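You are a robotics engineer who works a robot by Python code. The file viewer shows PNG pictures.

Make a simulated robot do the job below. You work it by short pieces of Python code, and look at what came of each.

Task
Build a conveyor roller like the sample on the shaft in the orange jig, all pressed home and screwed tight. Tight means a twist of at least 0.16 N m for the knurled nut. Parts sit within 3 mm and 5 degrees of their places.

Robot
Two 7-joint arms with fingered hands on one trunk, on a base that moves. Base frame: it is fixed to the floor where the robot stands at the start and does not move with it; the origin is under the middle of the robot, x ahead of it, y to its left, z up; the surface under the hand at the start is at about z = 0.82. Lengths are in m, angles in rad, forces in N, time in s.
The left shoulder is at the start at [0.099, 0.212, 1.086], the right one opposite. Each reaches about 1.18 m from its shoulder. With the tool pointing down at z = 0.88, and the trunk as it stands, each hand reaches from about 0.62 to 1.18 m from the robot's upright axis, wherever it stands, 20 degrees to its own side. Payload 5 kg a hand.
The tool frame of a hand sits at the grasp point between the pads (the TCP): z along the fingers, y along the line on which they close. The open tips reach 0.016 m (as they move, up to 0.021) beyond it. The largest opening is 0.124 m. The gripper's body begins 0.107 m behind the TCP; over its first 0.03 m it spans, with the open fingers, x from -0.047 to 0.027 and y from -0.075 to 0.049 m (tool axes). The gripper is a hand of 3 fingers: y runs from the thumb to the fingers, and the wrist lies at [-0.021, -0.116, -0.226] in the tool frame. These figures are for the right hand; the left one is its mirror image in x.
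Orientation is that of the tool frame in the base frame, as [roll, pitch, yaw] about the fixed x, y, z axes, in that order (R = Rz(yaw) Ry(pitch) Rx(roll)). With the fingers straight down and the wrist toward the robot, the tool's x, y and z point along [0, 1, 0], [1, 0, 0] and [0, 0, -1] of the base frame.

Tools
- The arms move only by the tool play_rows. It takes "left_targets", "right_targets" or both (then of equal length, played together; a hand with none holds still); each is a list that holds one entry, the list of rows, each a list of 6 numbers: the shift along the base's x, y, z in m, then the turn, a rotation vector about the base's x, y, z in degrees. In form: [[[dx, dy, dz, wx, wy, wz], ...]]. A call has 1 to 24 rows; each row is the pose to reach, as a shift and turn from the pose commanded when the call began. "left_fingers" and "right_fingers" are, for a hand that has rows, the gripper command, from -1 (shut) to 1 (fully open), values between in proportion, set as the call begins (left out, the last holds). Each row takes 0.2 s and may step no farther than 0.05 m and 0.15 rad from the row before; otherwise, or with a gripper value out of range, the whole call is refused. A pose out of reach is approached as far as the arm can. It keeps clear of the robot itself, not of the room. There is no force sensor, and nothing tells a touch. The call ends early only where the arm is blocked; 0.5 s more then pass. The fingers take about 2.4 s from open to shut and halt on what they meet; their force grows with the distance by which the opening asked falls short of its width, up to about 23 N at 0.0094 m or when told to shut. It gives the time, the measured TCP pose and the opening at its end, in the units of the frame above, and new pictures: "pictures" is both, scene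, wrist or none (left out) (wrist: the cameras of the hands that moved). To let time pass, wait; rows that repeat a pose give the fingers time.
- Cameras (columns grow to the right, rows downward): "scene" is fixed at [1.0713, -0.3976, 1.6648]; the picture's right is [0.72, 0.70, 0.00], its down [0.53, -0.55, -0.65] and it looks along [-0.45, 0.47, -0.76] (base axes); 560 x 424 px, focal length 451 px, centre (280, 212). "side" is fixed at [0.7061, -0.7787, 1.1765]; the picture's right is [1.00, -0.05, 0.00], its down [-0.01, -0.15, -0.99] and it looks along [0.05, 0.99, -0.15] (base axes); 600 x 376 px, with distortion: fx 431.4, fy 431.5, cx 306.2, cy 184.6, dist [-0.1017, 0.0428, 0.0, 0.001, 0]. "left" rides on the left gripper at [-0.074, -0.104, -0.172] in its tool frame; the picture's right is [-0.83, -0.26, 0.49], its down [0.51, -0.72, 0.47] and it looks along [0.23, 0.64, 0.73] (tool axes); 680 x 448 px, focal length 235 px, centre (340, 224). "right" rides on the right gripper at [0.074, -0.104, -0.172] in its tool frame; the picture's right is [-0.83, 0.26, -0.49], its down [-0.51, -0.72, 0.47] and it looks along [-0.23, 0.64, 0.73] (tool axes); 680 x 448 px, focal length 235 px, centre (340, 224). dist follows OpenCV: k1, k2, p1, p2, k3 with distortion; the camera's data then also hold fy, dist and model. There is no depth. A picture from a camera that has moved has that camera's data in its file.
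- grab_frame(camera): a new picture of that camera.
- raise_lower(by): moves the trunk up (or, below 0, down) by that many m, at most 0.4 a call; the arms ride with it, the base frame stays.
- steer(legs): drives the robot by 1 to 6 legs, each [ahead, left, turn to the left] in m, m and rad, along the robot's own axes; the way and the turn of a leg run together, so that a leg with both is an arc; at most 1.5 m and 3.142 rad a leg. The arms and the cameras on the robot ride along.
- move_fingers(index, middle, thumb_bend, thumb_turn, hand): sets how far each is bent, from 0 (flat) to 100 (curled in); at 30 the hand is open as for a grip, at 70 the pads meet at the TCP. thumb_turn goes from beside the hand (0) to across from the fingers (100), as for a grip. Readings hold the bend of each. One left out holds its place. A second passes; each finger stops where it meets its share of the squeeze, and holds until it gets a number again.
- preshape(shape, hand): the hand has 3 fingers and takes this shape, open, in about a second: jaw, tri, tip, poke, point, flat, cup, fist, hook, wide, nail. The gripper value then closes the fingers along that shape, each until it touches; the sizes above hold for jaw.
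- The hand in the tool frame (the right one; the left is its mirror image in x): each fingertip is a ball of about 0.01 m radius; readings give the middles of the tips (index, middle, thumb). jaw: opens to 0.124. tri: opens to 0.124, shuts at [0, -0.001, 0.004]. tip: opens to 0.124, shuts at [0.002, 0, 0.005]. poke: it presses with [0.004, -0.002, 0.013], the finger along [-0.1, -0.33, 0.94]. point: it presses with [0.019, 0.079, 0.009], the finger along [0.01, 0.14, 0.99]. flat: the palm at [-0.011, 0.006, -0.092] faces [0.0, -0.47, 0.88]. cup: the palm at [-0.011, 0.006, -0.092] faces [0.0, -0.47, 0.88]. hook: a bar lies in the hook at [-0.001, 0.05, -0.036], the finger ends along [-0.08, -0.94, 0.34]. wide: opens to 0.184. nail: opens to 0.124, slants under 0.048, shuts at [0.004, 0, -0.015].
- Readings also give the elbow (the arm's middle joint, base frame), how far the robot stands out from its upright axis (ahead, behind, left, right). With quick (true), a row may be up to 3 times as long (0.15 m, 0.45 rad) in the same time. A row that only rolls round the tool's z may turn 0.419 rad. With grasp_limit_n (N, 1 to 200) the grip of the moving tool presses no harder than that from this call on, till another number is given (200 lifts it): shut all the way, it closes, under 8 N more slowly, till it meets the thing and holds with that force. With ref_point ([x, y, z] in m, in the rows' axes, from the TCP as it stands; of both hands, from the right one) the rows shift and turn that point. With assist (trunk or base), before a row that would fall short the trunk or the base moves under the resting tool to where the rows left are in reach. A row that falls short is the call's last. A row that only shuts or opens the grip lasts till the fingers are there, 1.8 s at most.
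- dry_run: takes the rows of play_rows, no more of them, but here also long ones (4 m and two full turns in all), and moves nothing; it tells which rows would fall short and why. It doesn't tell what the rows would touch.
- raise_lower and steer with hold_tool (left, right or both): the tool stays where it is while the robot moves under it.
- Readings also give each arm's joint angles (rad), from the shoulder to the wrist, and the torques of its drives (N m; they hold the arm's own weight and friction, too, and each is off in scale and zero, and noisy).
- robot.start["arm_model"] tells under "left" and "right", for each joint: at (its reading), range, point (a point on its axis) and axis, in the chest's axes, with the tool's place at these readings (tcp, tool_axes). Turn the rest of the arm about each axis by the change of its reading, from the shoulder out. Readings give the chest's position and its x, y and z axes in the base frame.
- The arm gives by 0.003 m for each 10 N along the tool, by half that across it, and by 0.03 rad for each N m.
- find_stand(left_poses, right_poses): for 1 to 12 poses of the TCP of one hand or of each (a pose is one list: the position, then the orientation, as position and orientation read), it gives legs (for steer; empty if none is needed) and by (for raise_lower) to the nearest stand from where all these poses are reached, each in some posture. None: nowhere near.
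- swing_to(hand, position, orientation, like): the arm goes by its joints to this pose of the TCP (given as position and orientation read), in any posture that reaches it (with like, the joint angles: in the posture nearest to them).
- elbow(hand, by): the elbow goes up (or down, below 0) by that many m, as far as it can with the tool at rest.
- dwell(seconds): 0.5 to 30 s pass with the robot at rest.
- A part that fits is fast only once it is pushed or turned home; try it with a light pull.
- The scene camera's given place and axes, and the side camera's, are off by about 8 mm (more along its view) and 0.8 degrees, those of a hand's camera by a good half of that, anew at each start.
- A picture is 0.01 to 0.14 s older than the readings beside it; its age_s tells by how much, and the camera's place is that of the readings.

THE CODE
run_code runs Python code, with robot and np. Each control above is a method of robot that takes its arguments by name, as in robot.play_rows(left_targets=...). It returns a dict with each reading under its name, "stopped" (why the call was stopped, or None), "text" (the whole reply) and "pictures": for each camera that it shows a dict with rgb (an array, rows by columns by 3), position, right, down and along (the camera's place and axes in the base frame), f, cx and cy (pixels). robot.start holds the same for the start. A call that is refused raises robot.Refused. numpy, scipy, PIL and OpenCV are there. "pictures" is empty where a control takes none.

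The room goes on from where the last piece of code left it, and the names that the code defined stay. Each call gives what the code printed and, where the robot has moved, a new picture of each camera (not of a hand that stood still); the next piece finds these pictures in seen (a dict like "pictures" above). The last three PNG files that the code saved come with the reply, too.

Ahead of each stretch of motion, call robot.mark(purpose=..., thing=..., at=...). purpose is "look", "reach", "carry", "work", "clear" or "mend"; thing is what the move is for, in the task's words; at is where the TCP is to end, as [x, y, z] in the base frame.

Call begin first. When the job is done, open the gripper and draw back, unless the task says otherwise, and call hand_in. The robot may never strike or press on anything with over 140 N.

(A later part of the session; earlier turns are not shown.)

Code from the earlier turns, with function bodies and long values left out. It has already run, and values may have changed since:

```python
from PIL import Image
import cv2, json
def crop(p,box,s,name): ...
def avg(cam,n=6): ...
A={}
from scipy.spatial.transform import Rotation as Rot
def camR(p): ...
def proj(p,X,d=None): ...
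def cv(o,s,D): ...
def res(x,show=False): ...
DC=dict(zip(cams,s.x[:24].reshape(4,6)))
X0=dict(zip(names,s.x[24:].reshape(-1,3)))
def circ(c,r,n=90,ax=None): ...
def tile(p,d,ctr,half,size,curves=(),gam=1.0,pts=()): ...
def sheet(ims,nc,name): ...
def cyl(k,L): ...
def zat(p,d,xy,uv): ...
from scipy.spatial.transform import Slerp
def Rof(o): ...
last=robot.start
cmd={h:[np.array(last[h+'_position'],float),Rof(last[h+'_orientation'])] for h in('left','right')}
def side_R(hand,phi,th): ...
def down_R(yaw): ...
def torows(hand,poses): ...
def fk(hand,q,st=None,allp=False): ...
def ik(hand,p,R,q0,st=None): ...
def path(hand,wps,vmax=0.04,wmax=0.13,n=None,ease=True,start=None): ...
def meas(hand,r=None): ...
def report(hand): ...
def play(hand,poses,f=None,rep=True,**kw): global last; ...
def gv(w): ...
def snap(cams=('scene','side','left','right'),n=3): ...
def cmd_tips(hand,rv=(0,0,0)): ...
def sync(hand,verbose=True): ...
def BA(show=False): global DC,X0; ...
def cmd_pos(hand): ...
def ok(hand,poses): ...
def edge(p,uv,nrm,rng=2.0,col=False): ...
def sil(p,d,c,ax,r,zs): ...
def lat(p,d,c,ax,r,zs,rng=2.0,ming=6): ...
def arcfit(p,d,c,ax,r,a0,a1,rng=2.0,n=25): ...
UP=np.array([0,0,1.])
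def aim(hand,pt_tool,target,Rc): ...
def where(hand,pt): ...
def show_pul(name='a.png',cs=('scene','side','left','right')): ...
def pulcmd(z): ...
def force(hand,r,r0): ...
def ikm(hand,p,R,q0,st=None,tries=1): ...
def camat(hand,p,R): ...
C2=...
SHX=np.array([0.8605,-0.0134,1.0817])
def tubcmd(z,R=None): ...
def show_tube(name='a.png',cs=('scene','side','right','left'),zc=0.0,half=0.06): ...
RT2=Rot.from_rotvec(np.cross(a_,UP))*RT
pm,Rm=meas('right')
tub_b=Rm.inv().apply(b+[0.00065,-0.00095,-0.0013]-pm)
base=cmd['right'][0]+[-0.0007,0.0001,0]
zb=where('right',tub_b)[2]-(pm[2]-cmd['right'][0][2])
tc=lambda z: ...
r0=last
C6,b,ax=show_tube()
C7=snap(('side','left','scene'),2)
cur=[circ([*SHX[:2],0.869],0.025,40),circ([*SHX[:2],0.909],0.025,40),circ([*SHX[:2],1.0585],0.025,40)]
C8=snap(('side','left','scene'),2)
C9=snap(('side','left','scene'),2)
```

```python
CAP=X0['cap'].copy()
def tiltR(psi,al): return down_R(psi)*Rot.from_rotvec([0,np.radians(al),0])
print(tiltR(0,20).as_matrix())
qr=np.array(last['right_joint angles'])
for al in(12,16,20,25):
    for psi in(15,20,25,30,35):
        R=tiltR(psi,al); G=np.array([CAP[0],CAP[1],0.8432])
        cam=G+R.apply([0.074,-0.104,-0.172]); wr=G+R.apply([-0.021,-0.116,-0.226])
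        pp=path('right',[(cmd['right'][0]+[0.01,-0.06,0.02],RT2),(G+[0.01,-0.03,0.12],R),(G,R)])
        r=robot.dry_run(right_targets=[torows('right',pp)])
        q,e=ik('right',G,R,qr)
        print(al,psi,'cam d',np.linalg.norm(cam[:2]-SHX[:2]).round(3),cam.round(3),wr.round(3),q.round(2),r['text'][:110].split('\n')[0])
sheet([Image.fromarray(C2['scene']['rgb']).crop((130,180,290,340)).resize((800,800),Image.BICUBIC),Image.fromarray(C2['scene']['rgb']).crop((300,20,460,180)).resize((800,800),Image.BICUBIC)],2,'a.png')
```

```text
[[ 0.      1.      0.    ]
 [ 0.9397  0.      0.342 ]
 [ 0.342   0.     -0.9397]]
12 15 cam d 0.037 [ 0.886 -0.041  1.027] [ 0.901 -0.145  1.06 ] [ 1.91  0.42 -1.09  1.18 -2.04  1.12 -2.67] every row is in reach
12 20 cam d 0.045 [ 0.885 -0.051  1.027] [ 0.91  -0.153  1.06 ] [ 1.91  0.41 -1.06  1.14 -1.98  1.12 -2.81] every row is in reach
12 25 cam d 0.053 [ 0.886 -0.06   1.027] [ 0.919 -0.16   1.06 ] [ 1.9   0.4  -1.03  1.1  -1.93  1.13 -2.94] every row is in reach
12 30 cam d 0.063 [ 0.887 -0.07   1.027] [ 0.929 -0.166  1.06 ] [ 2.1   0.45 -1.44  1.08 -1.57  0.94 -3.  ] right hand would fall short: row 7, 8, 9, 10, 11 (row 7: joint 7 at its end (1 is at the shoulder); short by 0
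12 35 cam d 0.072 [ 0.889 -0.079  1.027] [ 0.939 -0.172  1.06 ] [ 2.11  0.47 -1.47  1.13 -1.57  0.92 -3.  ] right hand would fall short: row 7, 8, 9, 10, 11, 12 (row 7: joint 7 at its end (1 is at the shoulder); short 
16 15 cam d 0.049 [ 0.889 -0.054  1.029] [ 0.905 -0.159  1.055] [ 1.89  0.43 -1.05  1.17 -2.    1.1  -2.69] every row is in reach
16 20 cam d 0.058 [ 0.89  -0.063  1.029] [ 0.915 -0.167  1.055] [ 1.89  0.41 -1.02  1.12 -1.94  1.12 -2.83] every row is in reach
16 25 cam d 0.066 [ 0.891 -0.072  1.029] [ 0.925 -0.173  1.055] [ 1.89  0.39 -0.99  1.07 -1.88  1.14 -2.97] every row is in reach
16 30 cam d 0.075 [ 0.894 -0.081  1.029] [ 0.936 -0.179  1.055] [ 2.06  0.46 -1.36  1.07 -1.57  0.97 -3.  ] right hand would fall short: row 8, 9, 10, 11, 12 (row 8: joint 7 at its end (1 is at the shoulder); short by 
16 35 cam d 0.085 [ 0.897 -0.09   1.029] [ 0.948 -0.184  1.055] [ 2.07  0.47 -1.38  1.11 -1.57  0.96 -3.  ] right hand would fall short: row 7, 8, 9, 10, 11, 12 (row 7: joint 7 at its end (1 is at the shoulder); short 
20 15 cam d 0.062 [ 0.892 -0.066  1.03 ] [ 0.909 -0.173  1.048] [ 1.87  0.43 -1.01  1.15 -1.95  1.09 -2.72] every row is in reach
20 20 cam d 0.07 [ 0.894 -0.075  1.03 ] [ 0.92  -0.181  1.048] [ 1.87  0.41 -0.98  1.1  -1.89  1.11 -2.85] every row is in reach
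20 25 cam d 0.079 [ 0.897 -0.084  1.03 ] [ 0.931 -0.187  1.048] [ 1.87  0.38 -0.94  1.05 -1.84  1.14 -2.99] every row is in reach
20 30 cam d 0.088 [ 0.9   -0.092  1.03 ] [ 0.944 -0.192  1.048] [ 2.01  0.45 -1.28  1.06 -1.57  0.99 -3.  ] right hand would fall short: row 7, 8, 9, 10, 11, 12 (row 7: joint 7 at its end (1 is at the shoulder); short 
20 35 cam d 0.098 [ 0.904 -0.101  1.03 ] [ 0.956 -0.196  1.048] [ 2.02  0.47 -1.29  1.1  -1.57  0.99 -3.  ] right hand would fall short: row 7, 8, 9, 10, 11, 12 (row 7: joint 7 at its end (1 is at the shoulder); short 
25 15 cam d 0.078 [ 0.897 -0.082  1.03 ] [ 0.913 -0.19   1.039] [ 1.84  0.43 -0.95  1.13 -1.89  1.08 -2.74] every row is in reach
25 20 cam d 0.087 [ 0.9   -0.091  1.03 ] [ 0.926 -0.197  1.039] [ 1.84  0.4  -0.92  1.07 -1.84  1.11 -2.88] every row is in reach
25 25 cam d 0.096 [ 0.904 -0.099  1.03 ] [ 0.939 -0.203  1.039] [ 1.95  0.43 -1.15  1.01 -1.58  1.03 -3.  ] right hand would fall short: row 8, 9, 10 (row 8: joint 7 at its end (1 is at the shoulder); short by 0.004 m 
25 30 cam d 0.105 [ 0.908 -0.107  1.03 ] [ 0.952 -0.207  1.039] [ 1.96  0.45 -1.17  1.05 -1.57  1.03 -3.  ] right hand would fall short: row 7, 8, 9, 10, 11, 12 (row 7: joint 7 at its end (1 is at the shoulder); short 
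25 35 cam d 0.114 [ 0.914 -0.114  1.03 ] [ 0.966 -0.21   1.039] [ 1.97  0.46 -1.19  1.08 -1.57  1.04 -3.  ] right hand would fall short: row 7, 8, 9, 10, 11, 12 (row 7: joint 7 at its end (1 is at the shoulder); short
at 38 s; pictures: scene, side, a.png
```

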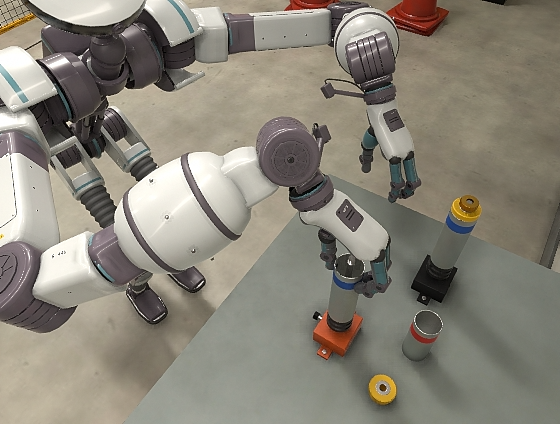

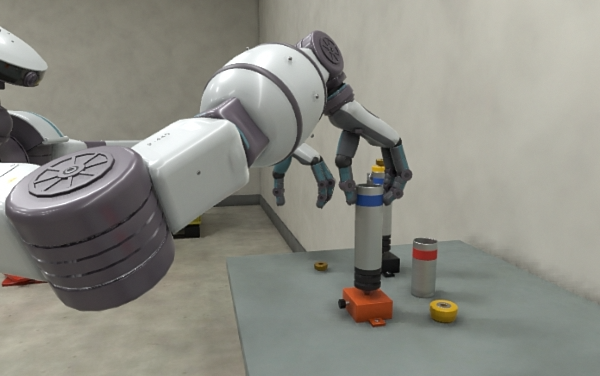

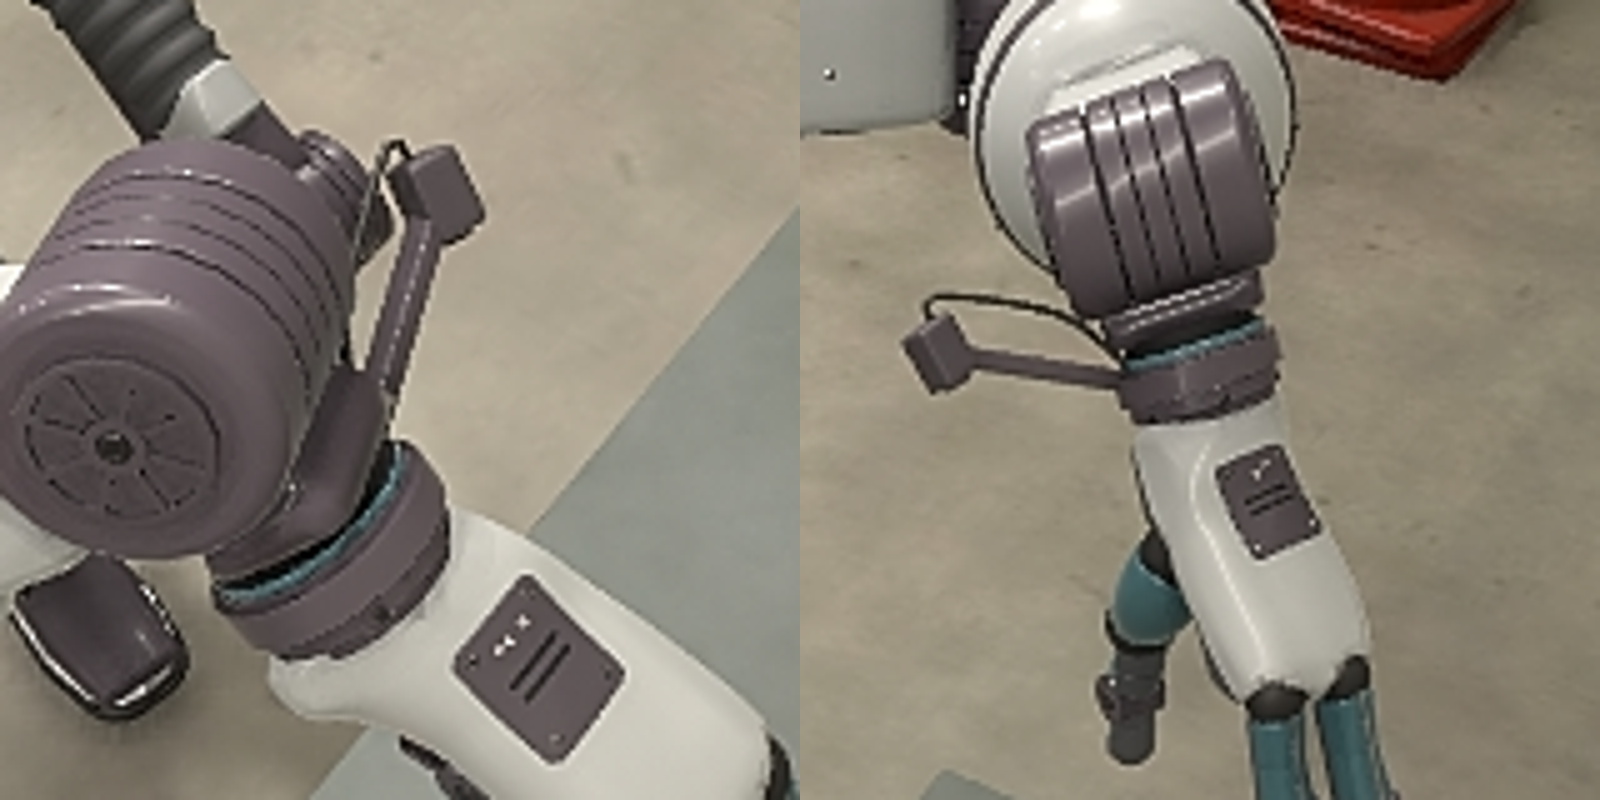

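```python
def hand_spheres(hand,w):
    h=w/2+0.01; s=1 if hand=='right' else -1
    L=[([0,-h,0.003],.012),([0,-h-.008,-.022],.015),([0,-h-.012,-.05],.018),([-.005,-.052,-.085],.026),([-.01,-.02,-.115],.04),([-.01,.02,-.095],.035),
       ([.009,h,.005],.012),([-.016,h,.005],.012),([.012,h+.014,-.018],.014),([-.018,h+.014,-.018],.014),([.014,h+.02,-.045],.015),([-.02,h+.02,-.045],.015),([0,.05,-.075],.03),
       ([-.02,-.06,-.155],.045),([-.021,-.116,-.226],.072),([.076,-.11,-.18],.019),([.04,-.09,-.175],.008),([.078,-.125,-.2],.006)]
    return np.array([a for a,_ in L])*[s,1,1],np.array([r for _,r in L])
OBS={'tube':([0.8605,-0.0134],0.025,1.058),'shaft':([0.8605,-0.0134],0.006,1.082),'red':(X0['red'][:2],0.025,0.933),'samp':(X0['samp'][:2],0.025,1.087)}
def clear(hand,poses,w,skip=(),extra=None):
    C,r=hand_spheres(hand,w); out=[]
    if extra: C=np.r_[C,[e[0] for e in extra]]; r=np.r_[r,[e[1] for e in extra]]
    for p,R in poses:
        Wp=R.apply(C)+p; best=(9,)
        for k,(c,rr,top) in OBS.items():
            if k in skip: continue
            dh=np.linalg.norm(Wp[:,:2]-c,axis=1)-rr; dv=Wp[:,2]-top
            d=np.where(dv>0,np.hypot(np.maximum(dh,0),dv),dh)-r; i=np.argmin(d)
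            if d[i]<best[0]: best=(round(float(d[i]),3),k,int(i))
        out.append(best)
    return out
RC=tiltR(24,17)
offC=RC.apply([-0.002,-0.001,0.004])
GC=np.array([CAP[0]-offC[0],CAP[1]-offC[1],0.8429])
seat=tc(0.904)
sl=Slerp([0,1],Rot.concatenate([RT2,RC]))
ret=path('right',[(seat+[0.009,-0.05,0.012],RT2),([0.905,-0.095,1.04],sl(0.35)),([0.985,-0.08,0.96],RC),(GC+[0.002,-0.003,0.035],RC)],start=(seat,RT2))
for (p,R),c in zip(ret+[(GC,RC)],clear('right',ret+[(GC,RC)],0.078)): print(p,c)
print(ok('right',[(seat,RT2)]+ret+[(GC,RC)]))
```

```text
[ 0.8605 -0.0287  1.043 ] (0.01, 'tube', 6)
[ 0.8692 -0.0634  1.0489] (0.027, 'tube', 6)
[ 0.8927 -0.0903  1.0439] (0.052, 'tube', 0)
[ 0.9249 -0.094   1.0295] (0.059, 'tube', 0)
[ 0.953  -0.09    1.0066] (0.066, 'tube', 0)
[ 0.976  -0.0843  0.9788] (0.076, 'tube', 0)
[ 0.9889 -0.0762  0.9459] (0.08, 'tube', 0)
[ 0.9958 -0.0647  0.9119] (0.056, 'tube', 15)
[ 0.998  -0.0556  0.8881] (0.036, 'tube', 15)
[ 0.9982 -0.0516  0.8779] (0.029, 'tube', 15)
[ 0.9962 -0.0486  0.8429] (0.023, 'tube', 15)
True
at 38 s; pictures: scene, side
```

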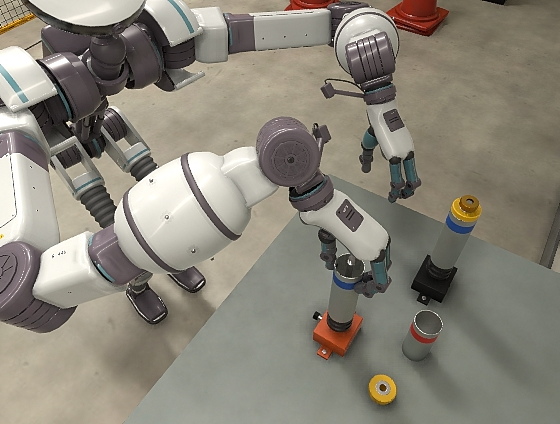

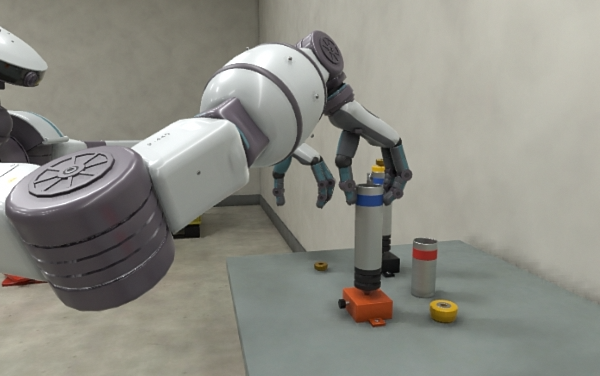

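```python
play('right',path('right',[(seat,RT2)],n=2)); print(where('right',tub_b),force('right',last,r0))
robot.mark(purpose='clear',thing='tube with the blue band',at=list(map(float,seat)))
play('right',[(seat,RT2)],f=gv(0.078))
robot.mark(purpose='reach',thing='yellow bearing cap',at=list(map(float,GC)))
play('right',ret)
D1=snap()
pm,Rm=meas('right')
sheet([tile(D1[c],DC[c],CAP+[0,0,0.01],0.07,600,[circ(CAP,0.024,40),circ(CAP-[0,0,0.012],0.025,40),circ(CAP,0.0065,20)],0.8,pts=Rm.apply(last['right_fingertips'])+pm) for c in D1],2,'a.png')
for c in('right','left','scene'): print(c,arcfit(D1[c],DC[c],CAP,UP,0.0125,0,350))
```

```text
right t 38.2 pos [ 0.8588 -0.0118  1.0408] err mm [-0.6 -0.3  3.9] rot err deg [ 0.08 -0.13 -0.08] w 0.0401 stopped None
  q [2.159, 0.466, -1.124, 1.595, -2.105, 1.583, -2.318] tau [41.36, 0.96, 14.96, 0.33, -0.76, -1.09, -0.32] tips [[0.008, 0.0289, 0.0049], [-0.0166, 0.0283, 0.0053], [-0.0005, -0.0332, 0.0044]]
[ 0.8599 -0.0144  0.9079] [-1.31 -0.18 -2.68  0.05 -0.   -0.03]
right t 40.0 pos [ 0.8596 -0.0122  1.0376] err mm [ 0.2 -0.7  0.7] rot err deg [-0.07  0.02 -0.02] w 0.0762 stopped None
  q [2.155, 0.468, -1.126, 1.597, -2.105, 1.583, -2.316] tau [43.56, 1.3, 15.4, 0.27, -1.27, -1.45, -0.39] tips [[0.0081, 0.0475, 0.0052], [-0.0162, 0.0481, 0.0047], [-0.0013, -0.0502, 0.0034]]
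right t 42.5 pos [ 0.9977 -0.0517  0.8763] err mm [-0.5 -0.1 -1.6] rot err deg [-0.04  0.14 -0.05] w 0.0763 stopped None
  q [1.941, 0.398, -1.005, 1.068, -1.843, 1.161, -2.934] tau [47.83, 1.95, 13.53, 6.69, 0.34, -1.84, -0.2] tips [[0.0081, 0.0475, 0.0052], [-0.0162, 0.0481, 0.0047], [-0.0013, -0.0502, 0.0034]]
right {'l': array([ 0.24, -0.97]), 'v': array([-0.97, -0.24]), 'x': array([0.02, 0.69, 0.6 ]), 'n': 25, 'rms': np.float64(0.17)}
left {'l': array([-0.57, -0.82]), 'v': array([-0.82,  0.57]), 'x': array([-0.34,  0.45,  0.6 ]), 'n': 17, 'rms': np.float64(0.91)}
scene {'l': array([0.98, 0.21]), 'v': array([ 0.21, -0.98]), 'x': array([-3.05,  0.06, -0.31]), 'n': 12, 'rms': np.float64(0.85)}
at 42 s; pictures: scene, right, side, a.png
```

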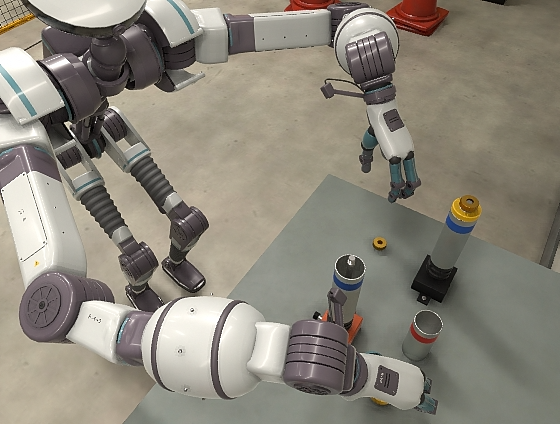

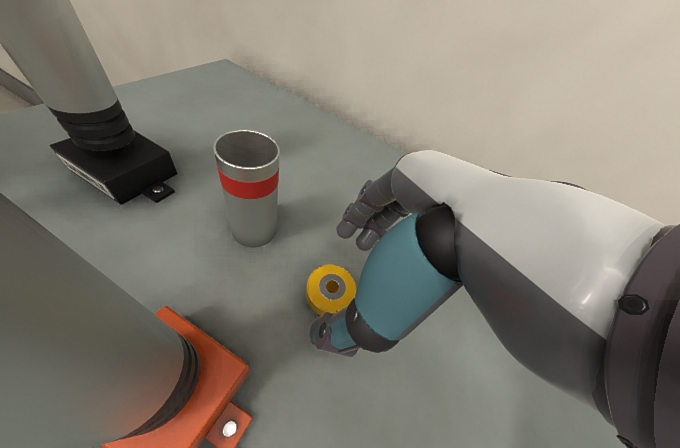

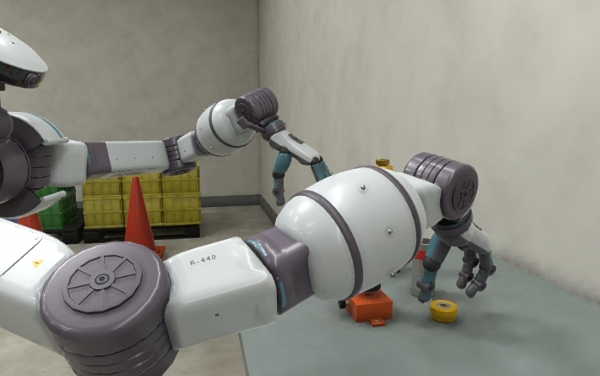

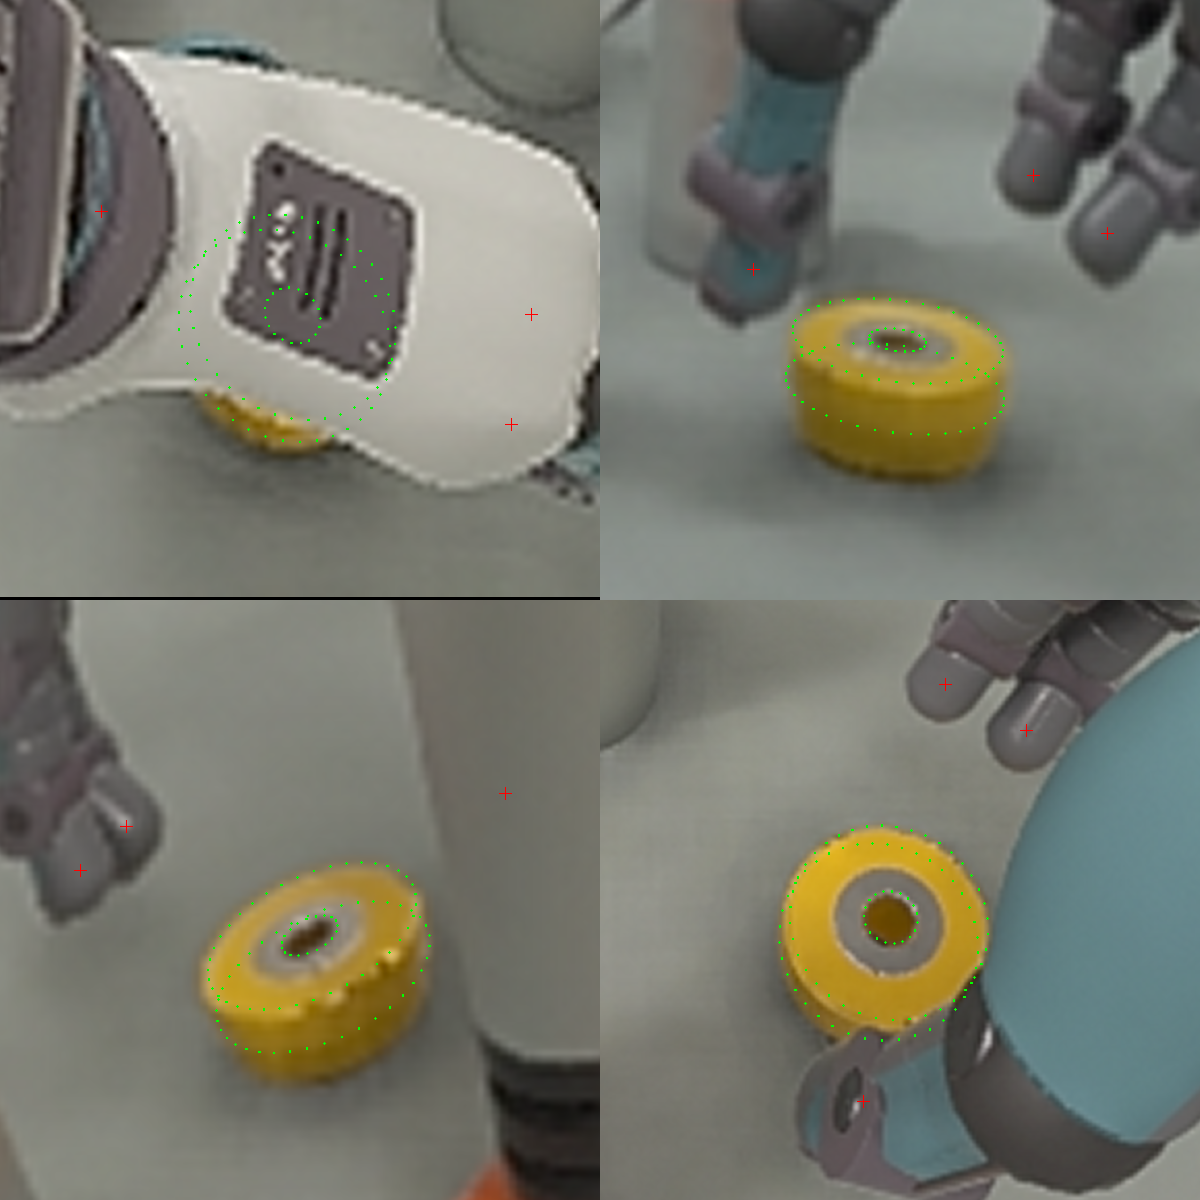

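```python
GC=np.array([CAP[0]-offC[0],CAP[1]-offC[1],0.8438])
pp=path('right',[(GC,RC)],n=4)
if ok('right',pp):
    play('right',pp,f=gv(0.066))
    play('right',[(GC,RC)],f=-1)
    D2=snap()
    pm,Rm=meas('right')
    ims=[tile(D2[c],DC[c],CAP,0.05,600,[circ(CAP,0.024,40),circ(CAP-[0,0,0.012],0.025,40),circ(CAP,0.0065,20)],0.8,pts=Rm.apply(last['right_fingertips'])+pm) for c in ('side','left','right')]
    ims.append(tile(D1['scene'],DC['scene'],SHX-[0,0,0.02],0.05,600,[circ([*SHX[:2],1.057],0.024,40),circ(SHX,0.006,20)],0.8))
    sheet(ims,2,'a.png')
```

```text
right t 43.5 pos [ 0.9956 -0.049   0.8435] err mm [-0.6 -0.4 -0.3] rot err deg [-0.04  0.14 -0.05] w 0.0653 stopped None
  q [1.902, 0.401, -1.016, 1.073, -1.855, 1.121, -2.939] tau [48.49, 2.33, 13.9, 7.53, 0.66, -1.96, -0.33] tips [[0.009, 0.0421, 0.0059], [-0.0164, 0.0427, 0.0049], [0.0001, -0.0437, 0.0044]]
right t 45.0 pos [ 0.9956 -0.0488  0.8436] err mm [-0.6 -0.2 -0.2] rot err deg [-0.04  0.14 -0.05] w 0.0419 stopped None
  q [1.902, 0.401, -1.016, 1.073, -1.855, 1.122, -2.939] tau [48.31, 2.14, 13.32, 7.76, 0.5, -1.96, -0.16] tips [[0.0087, 0.0289, 0.0049], [-0.0158, 0.0295, 0.0045], [0.001, -0.0324, 0.0037]]
at 45 s; pictures: scene, right, side, a.png
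```

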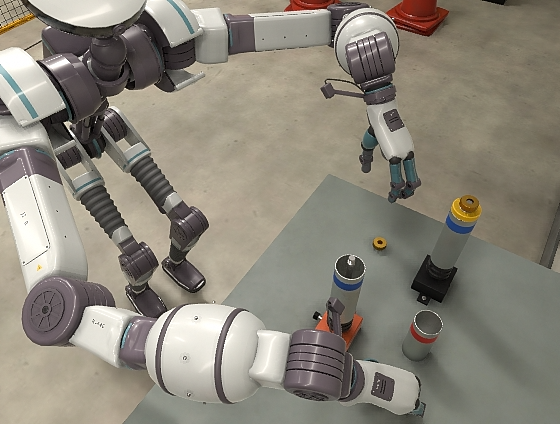

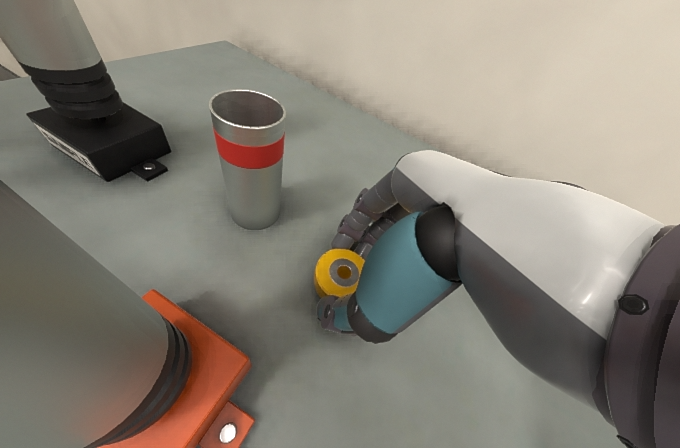

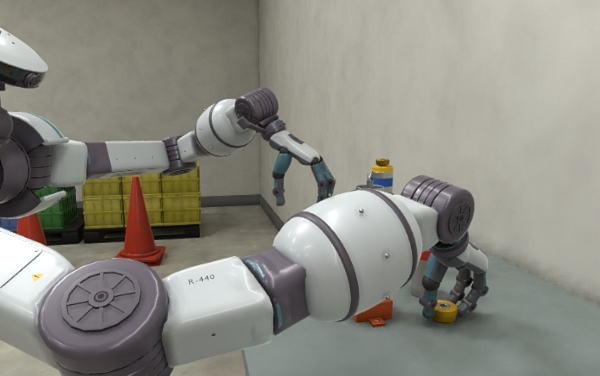

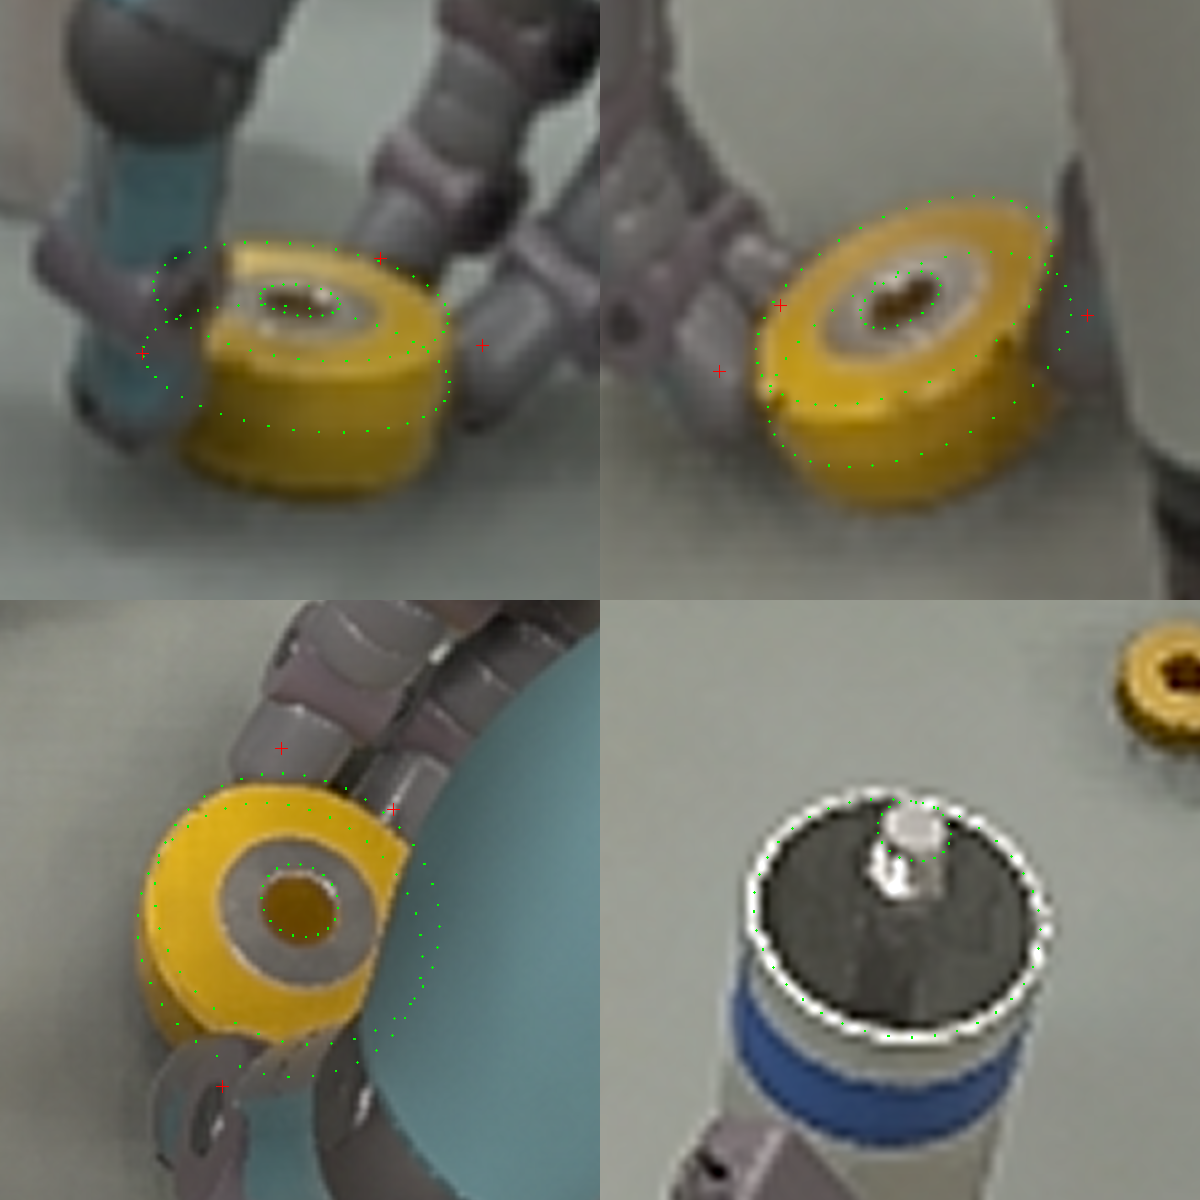

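```python
pm,Rm=meas('right'); HC=0.0245
cap_b=Rm.inv().apply(CAP+[-0.0005,-0.0003,-HC]-pm); cap_ax=Rm.inv().apply(UP)
RC2=tiltR(-3,17)
def capcmd(z,R): return np.array([SHX[0],SHX[1],z])-R.apply(cap_b)
T=capcmd(1.091,RC2); sl=Slerp([0,1],Rot.concatenate([RC,RC2]))
pp=path('right',[(GC+[0.003,-0.003,0.05],RC),([0.985,-0.058,1.01],RC),([0.94,-0.04,1.115],sl(0.45)),([0.885,-0.02,1.128],sl(0.9)),(T,RC2)])
for (p,R),c in zip(pp,clear('right',pp,0.045,extra=[(cap_b+0.012*cap_ax,0.028)])): print(p,(p+R.apply(cap_b)),c)
def show_cap(name='a.png',cs=('scene','side','right'),half=0.045):
    B=snap(cs); pm,Rm=meas('right'); b=pm+Rm.apply(cap_b); ax=Rm.apply(cap_ax)
    cur=[circ(b,0.021,40,ax),circ(b+0.0125*ax,0.025,40,ax),circ(b+HC*ax,0.024,40,ax),circ(b+HC*ax,0.0065,20,ax)]
    sheet([tile(B[c],DC[c],b,half,620,cur,0.8) for c in B],3,name); return B,b,ax
if ok('right',pp):
    robot.mark(purpose='carry',thing='yellow bearing cap',at=list(map(float,capcmd(1.045,RC2))))
    play('right',pp)
    D3,b,ax=show_cap()
```

```text
[ 0.9979 -0.0497  0.8618] [ 0.9975 -0.0508  0.8378] (0.025, 'tube', 15)
[ 0.9992 -0.0518  0.8978] [ 0.9987 -0.053   0.8739] (0.039, 'tube', 15)
[ 0.997  -0.0543  0.9338] [ 0.9966 -0.0555  0.9099] (0.062, 'shaft', 15)
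[ 0.9923 -0.0567  0.9696] [ 0.9918 -0.0579  0.9456] (0.073, 'red', 6)
[ 0.9859 -0.058   1.0051] [ 0.9855 -0.0591  0.9812] (0.073, 'tube', 1)
[ 0.9779 -0.0563  1.0403] [ 0.9774 -0.0575  1.0164] (0.064, 'tube', 1)
[ 0.9668 -0.0516  1.0744] [ 0.9662 -0.0527  1.0504] (0.053, 'tube', 0)
[ 0.9503 -0.0442  1.1055] [ 0.9496 -0.0453  1.0816] (0.05, 'tube', 18)
[ 0.9247 -0.0342  1.1213] [ 0.9239 -0.0352  1.0973] (0.038, 'shaft', 0)
[ 0.8918 -0.0223  1.1277] [ 0.8909 -0.0232  1.1038] (0.015, 'shaft', 18)
[ 0.8697 -0.0151  1.1214] [ 0.8688 -0.0159  1.0975] (-0.0, 'shaft', 18)
[ 0.8614 -0.0126  1.1149] [ 0.8605 -0.0134  1.091 ] (-0.007, 'shaft', 18)
right t 47.8 pos [ 0.8623 -0.0134  1.1167] err mm [ 0.9 -0.8  1.8] rot err deg [ 0.06 -0.2  -0.03] w 0.0387 stopped None
  q [2.19, 0.501, -1.037, 1.595, -2.037, 1.557, -2.023] tau [44.52, -0.27, 14.89, -0.28, -1.12, -1.6, -0.36] tips [[0.0091, 0.0277, 0.0054], [-0.0162, 0.0285, 0.0045], [-0.0006, -0.032, 0.0025]]
at 48 s; pictures: scene, right, side, a.png
```

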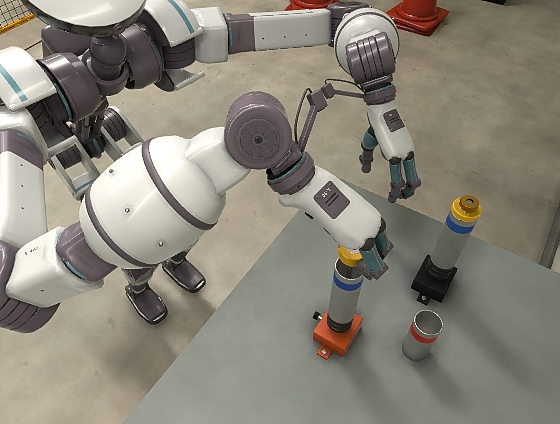

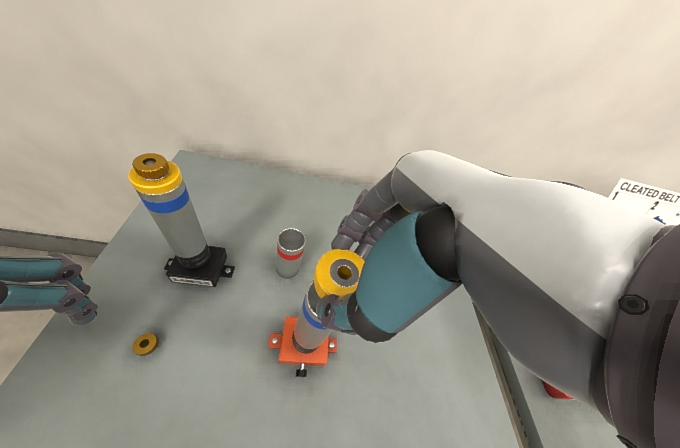

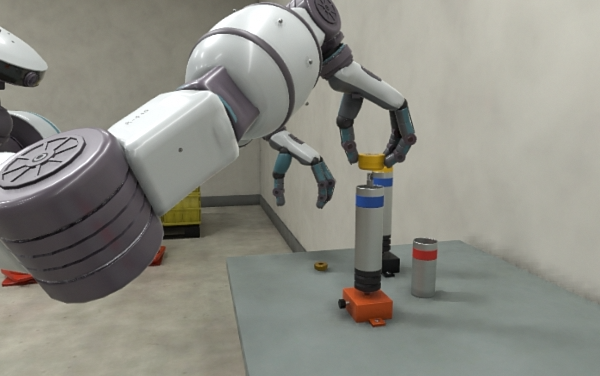

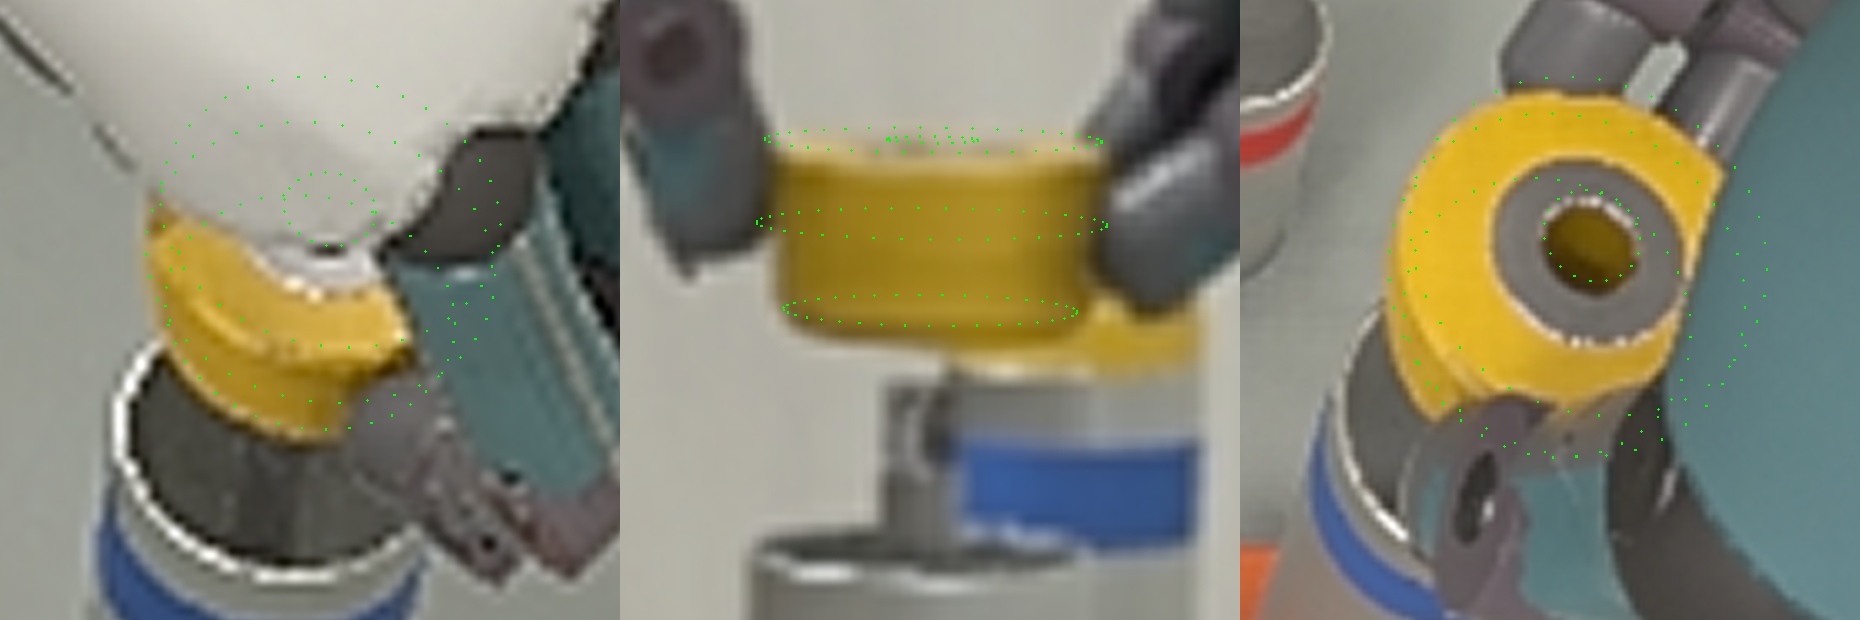

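```python
def ringres(p,d,c,ax,r,angs,rng=2.0):
    """measured edge points (pixels) near a model ring; angles from the direction toward the camera"""
    v=p['position']-np.array(c); v=v-(v@ax)*ax; v/=np.linalg.norm(v); l=np.cross(-v,ax); out=[]
    for a in np.radians(angs):
        nr=v*np.cos(a)+l*np.sin(a); tg=-v*np.sin(a)+l*np.cos(a); X=np.array(c)+r*nr
        u=proj(p,[X,X+0.001*tg],d); t=u[1]-u[0]; t/=np.linalg.norm(t); nn=np.array([-t[1],t[0]])
        e,g=edge(p,u[0],nn,rng)
        if e is not None and g>8: out.append(u[0]+e*nn)
    return np.array(out)
for nm,B,c0,a0 in[('D1',D1,CAP,UP),('D2',D2,CAP,UP),('D3',D3,b+HC*ax,ax)]:
    q=ringres(B['right'],DC['right'],c0,a0,0.013,np.r_[np.arange(-180,30,8)] if nm!='D1' else np.arange(0,360,8),2.5)
    print(nm,len(q),cv2.fitEllipse(q.astype(np.float32)),proj(B['right'],c0,DC['right']))
    q=ringres(B['right'],DC['right'],c0,a0,0.0063,np.arange(0,360,8),2.)
    print(nm,len(q),cv2.fitEllipse(q.astype(np.float32)))
print('side',lat(D3['side'],DC['side'],b,ax,0.0225,np.linspace(0.001,0.005,5)))
print('side shaft',lat(D3['side'],DC['side'],SHX,UP,0.006,np.linspace(-0.02,-0.003,8),rng=1.5),lat(D3['side'],DC['side'],SHX,UP,0.025,np.linspace(-0.1,-0.07,8),rng=1.5))
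print('scene',arcfit(D3['scene'],DC['scene'],b,ax,0.0215,-85,5))
print(b,ax)
ims=[tile(B['right'],DC['right'],c0,0.035,600,[],0.8) for B,c0 in[(D2,CAP),(D3,b+HC*ax)]]
ims.append(Image.fromarray(D2['right']['rgb']).crop((300,230,380,310)).resize((600,600),Image.BICUBIC));ims.append(Image.fromarray(D3['right']['rgb']).crop((300,230,380,310)).resize((600,600),Image.BICUBIC))
sheet(ims[2:],2,'a.png')
```

```text
D1 45 ((332.4909362792969, 286.71563720703125), (24.584012985229492, 27.20056915283203), 124.79312896728516) [[332.8959 285.7295]]
D1 45 ((332.3992919921875, 286.8562316894531), (11.908239364624023, 12.489627838134766), 137.39085388183594)
D2 27 ((344.6000671386719, 272.6748046875), (26.345964431762695, 31.54885482788086), 122.85034942626953) [[344.5109 270.3524]]
D2 37 ((344.1474914550781, 272.44866943359375), (12.474502563476562, 14.127096176147461), 122.28365325927734)
D3 27 ((344.7166748046875, 272.72174072265625), (26.14912986755371, 30.875011444091797), 120.61351776123047) [[345.0305 270.4756]]
D3 27 ((344.5610656738281, 272.9461669921875), (12.340118408203125, 14.597983360290527), 126.09147644042969)
side {'dirn': array([ 0.98, -0.2 ]), 'shift': np.float64(0.31), 'dr': np.float64(0.31), 'e': (np.float64(0.0), np.float64(0.61))}
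side shaft {'dirn': array([ 0.98, -0.2 ]), 'shift': np.float64(-0.13), 'dr': np.float64(-0.67), 'e': (np.float64(-0.54), np.float64(-0.8))} {'dirn': array([ 0.98, -0.2 ]), 'shift': np.float64(0.27), 'dr': np.float64(-0.09), 'e': (np.float64(-0.36), np.float64(0.18))}
scene {'l': array([0.87, 0.49]), 'v': array([ 0.49, -0.87]), 'x': array([-0.16,  1.16,  0.17]), 'n': 24, 'rms': np.float64(0.13)}
[ 0.8615 -0.0142  1.0928] [-0.006  -0.0007  1.    ]
at 48 s; pictures: a.png
```

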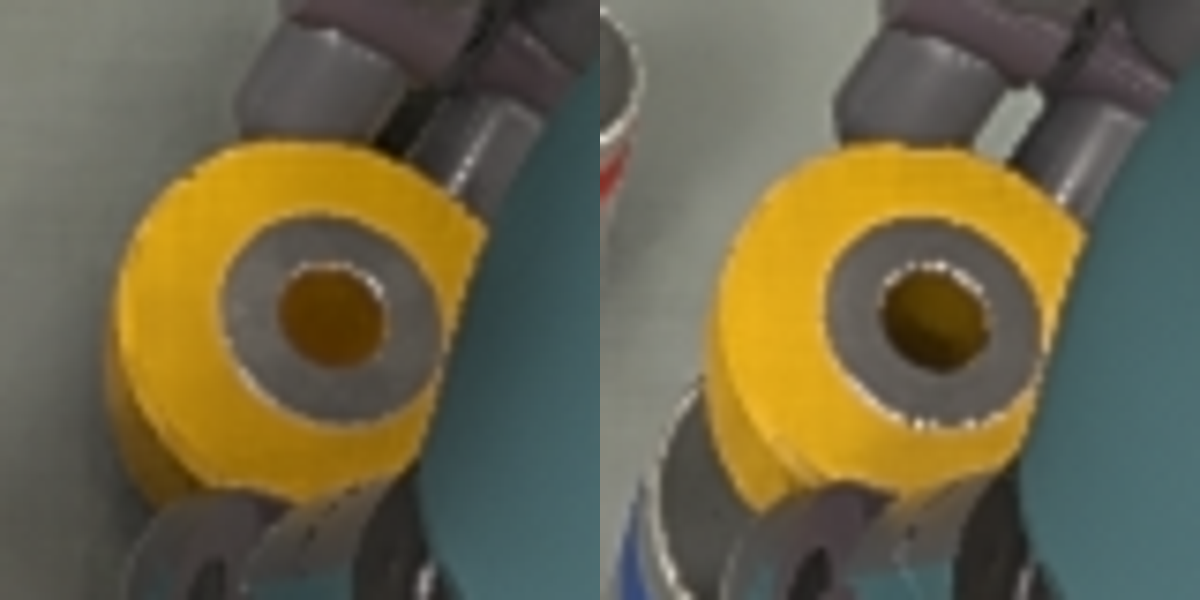

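```python
cbase=cmd['right'][0]+[-0.0006,0.0009,0]
cc=lambda z: cbase+[0,0,z-1.0905]
cap_b=cap_b+RC2.inv().apply([0,0,-0.0005])
r0=last
for z,n in[(1.077,4),(1.053,4)]:
    play('right',path('right',[(cc(z),RC2)],n=n,ease=False)); w=where('right',cap_b); F=force('right',last,r0); print(z,w,'F',F)
    if w[2]-z>0.003 or F[2]<-5: break
D4,b,ax=show_cap()
```

```text
right t 49.0 pos [ 0.8617 -0.0124  1.1007] err mm [ 0.9 -0.7 -0.7] rot err deg [-0.04  0.09  0.06] w 0.0387 stopped None
  q [2.175, 0.508, -1.042, 1.607, -2.044, 1.546, -2.019] tau [42.88, 1.9, 15.47, 0.59, -1.06, -1.71, -0.4] tips [[0.0091, 0.0277, 0.0054], [-0.0162, 0.0285, 0.0045], [-0.0006, -0.032, 0.0025]]
1.077 [ 0.8607 -0.0132  1.0763] F [-0.67 -0.77 -0.17  0.21 -0.15  0.12]
right t 50.2 pos [ 0.862  -0.0121  1.0772] err mm [ 1.2 -0.4 -0.2] rot err deg [-0.04  0.09  0.06] w 0.0387 stopped None
  q [2.145, 0.52, -1.054, 1.632, -2.061, 1.524, -2.007] tau [43.36, 0.77, 14.81, 0.74, -1.11, -1.74, -0.41] tips [[0.0091, 0.0277, 0.0054], [-0.0162, 0.0285, 0.0045], [-0.0006, -0.032, 0.0025]]
1.053 [ 0.861  -0.0129  1.0528] F [-0.37  0.13 -0.55  0.07 -0.18  0.05]
at 50 s; pictures: scene, right, side, a.png
```

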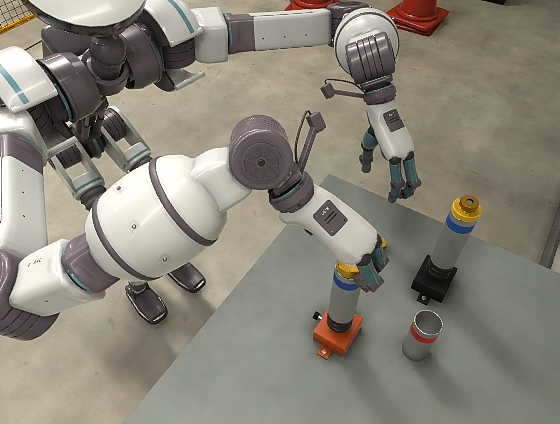

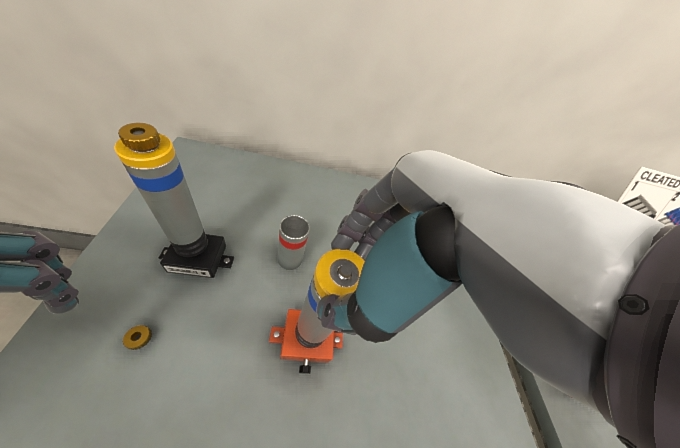

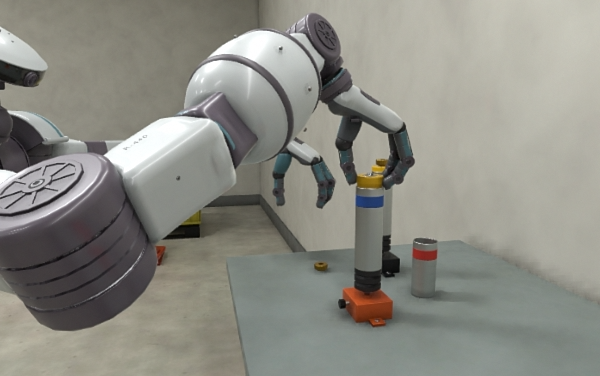

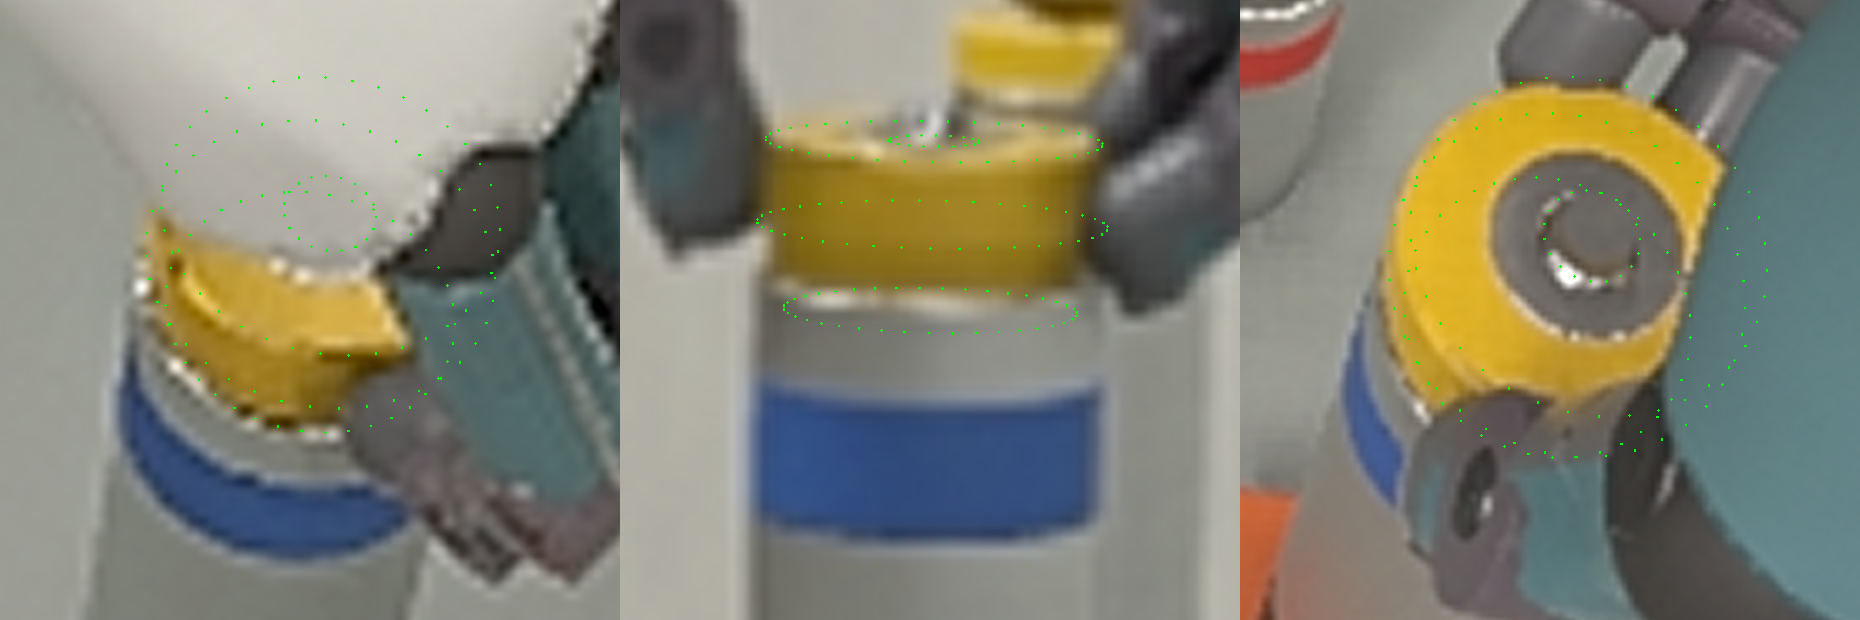

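```python
robot.mark(purpose='work',thing='yellow bearing cap',at=list(map(float,cc(1.0455))))
play('right',path('right',[(cc(1.030),RC2)],n=5,ease=False)); print(where('right',cap_b),force('right',last,r0))
D5,b,ax=show_cap()
def zlev(B,xy,zs,r=0.025):
    out=[]
    for z in zs:
        vals=[]
        p=B; v=p['position'][:2]-np.array(xy[:2]); a0=np.arctan2(v[1],v[0])
        for a in a0+np.radians(np.linspace(-20,35,8)):
            X=np.array([xy[0]+r*np.cos(a),xy[1]+r*np.sin(a),z]); u=proj(p,[X,X+[0,0,0.001]],DC['side']); n=u[1]-u[0]; k=np.linalg.norm(n)
            e,g=edge(p,u[0],n/k,1.8)
            if e is not None: vals.append(z+e/k/1000)
        out.append(round(float(np.median(vals)),4) if vals else None)
    return out
print('mine',zlev(D5['side'],SHX,[0.9075,1.024,1.044,1.057,1.069]))
print('sample',zlev(A['side'],X0['samp'],[0.9085,1.025,1.045,1.058,1.071]))
```

```text
right t 51.4 pos [ 0.8604 -0.0122  1.0675] err mm [-0.4 -0.5 13.1] rot err deg [ 0.27 -0.59  0.2 ] w 0.0393 stopped None
  q [2.126, 0.531, -1.059, 1.648, -2.077, 1.501, -2.0] tau [26.82, 0.45, 6.06, -0.17, 1.49, 1.54, -0.85] tips [[0.0091, 0.0277, 0.0054], [-0.0161, 0.0281, 0.0035], [0.0011, -0.0319, 0.0038]]
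[ 0.8597 -0.0129  1.043 ] [ -6.43  -1.85 -18.77   0.37   0.17   0.11]
mine [0.9075, 1.0236, 1.0431, 1.0587, 1.0678]
sample [0.908, 1.0241, 1.0434, 1.0585, 1.0717]
at 51 s; pictures: scene, right, side, a.png
```

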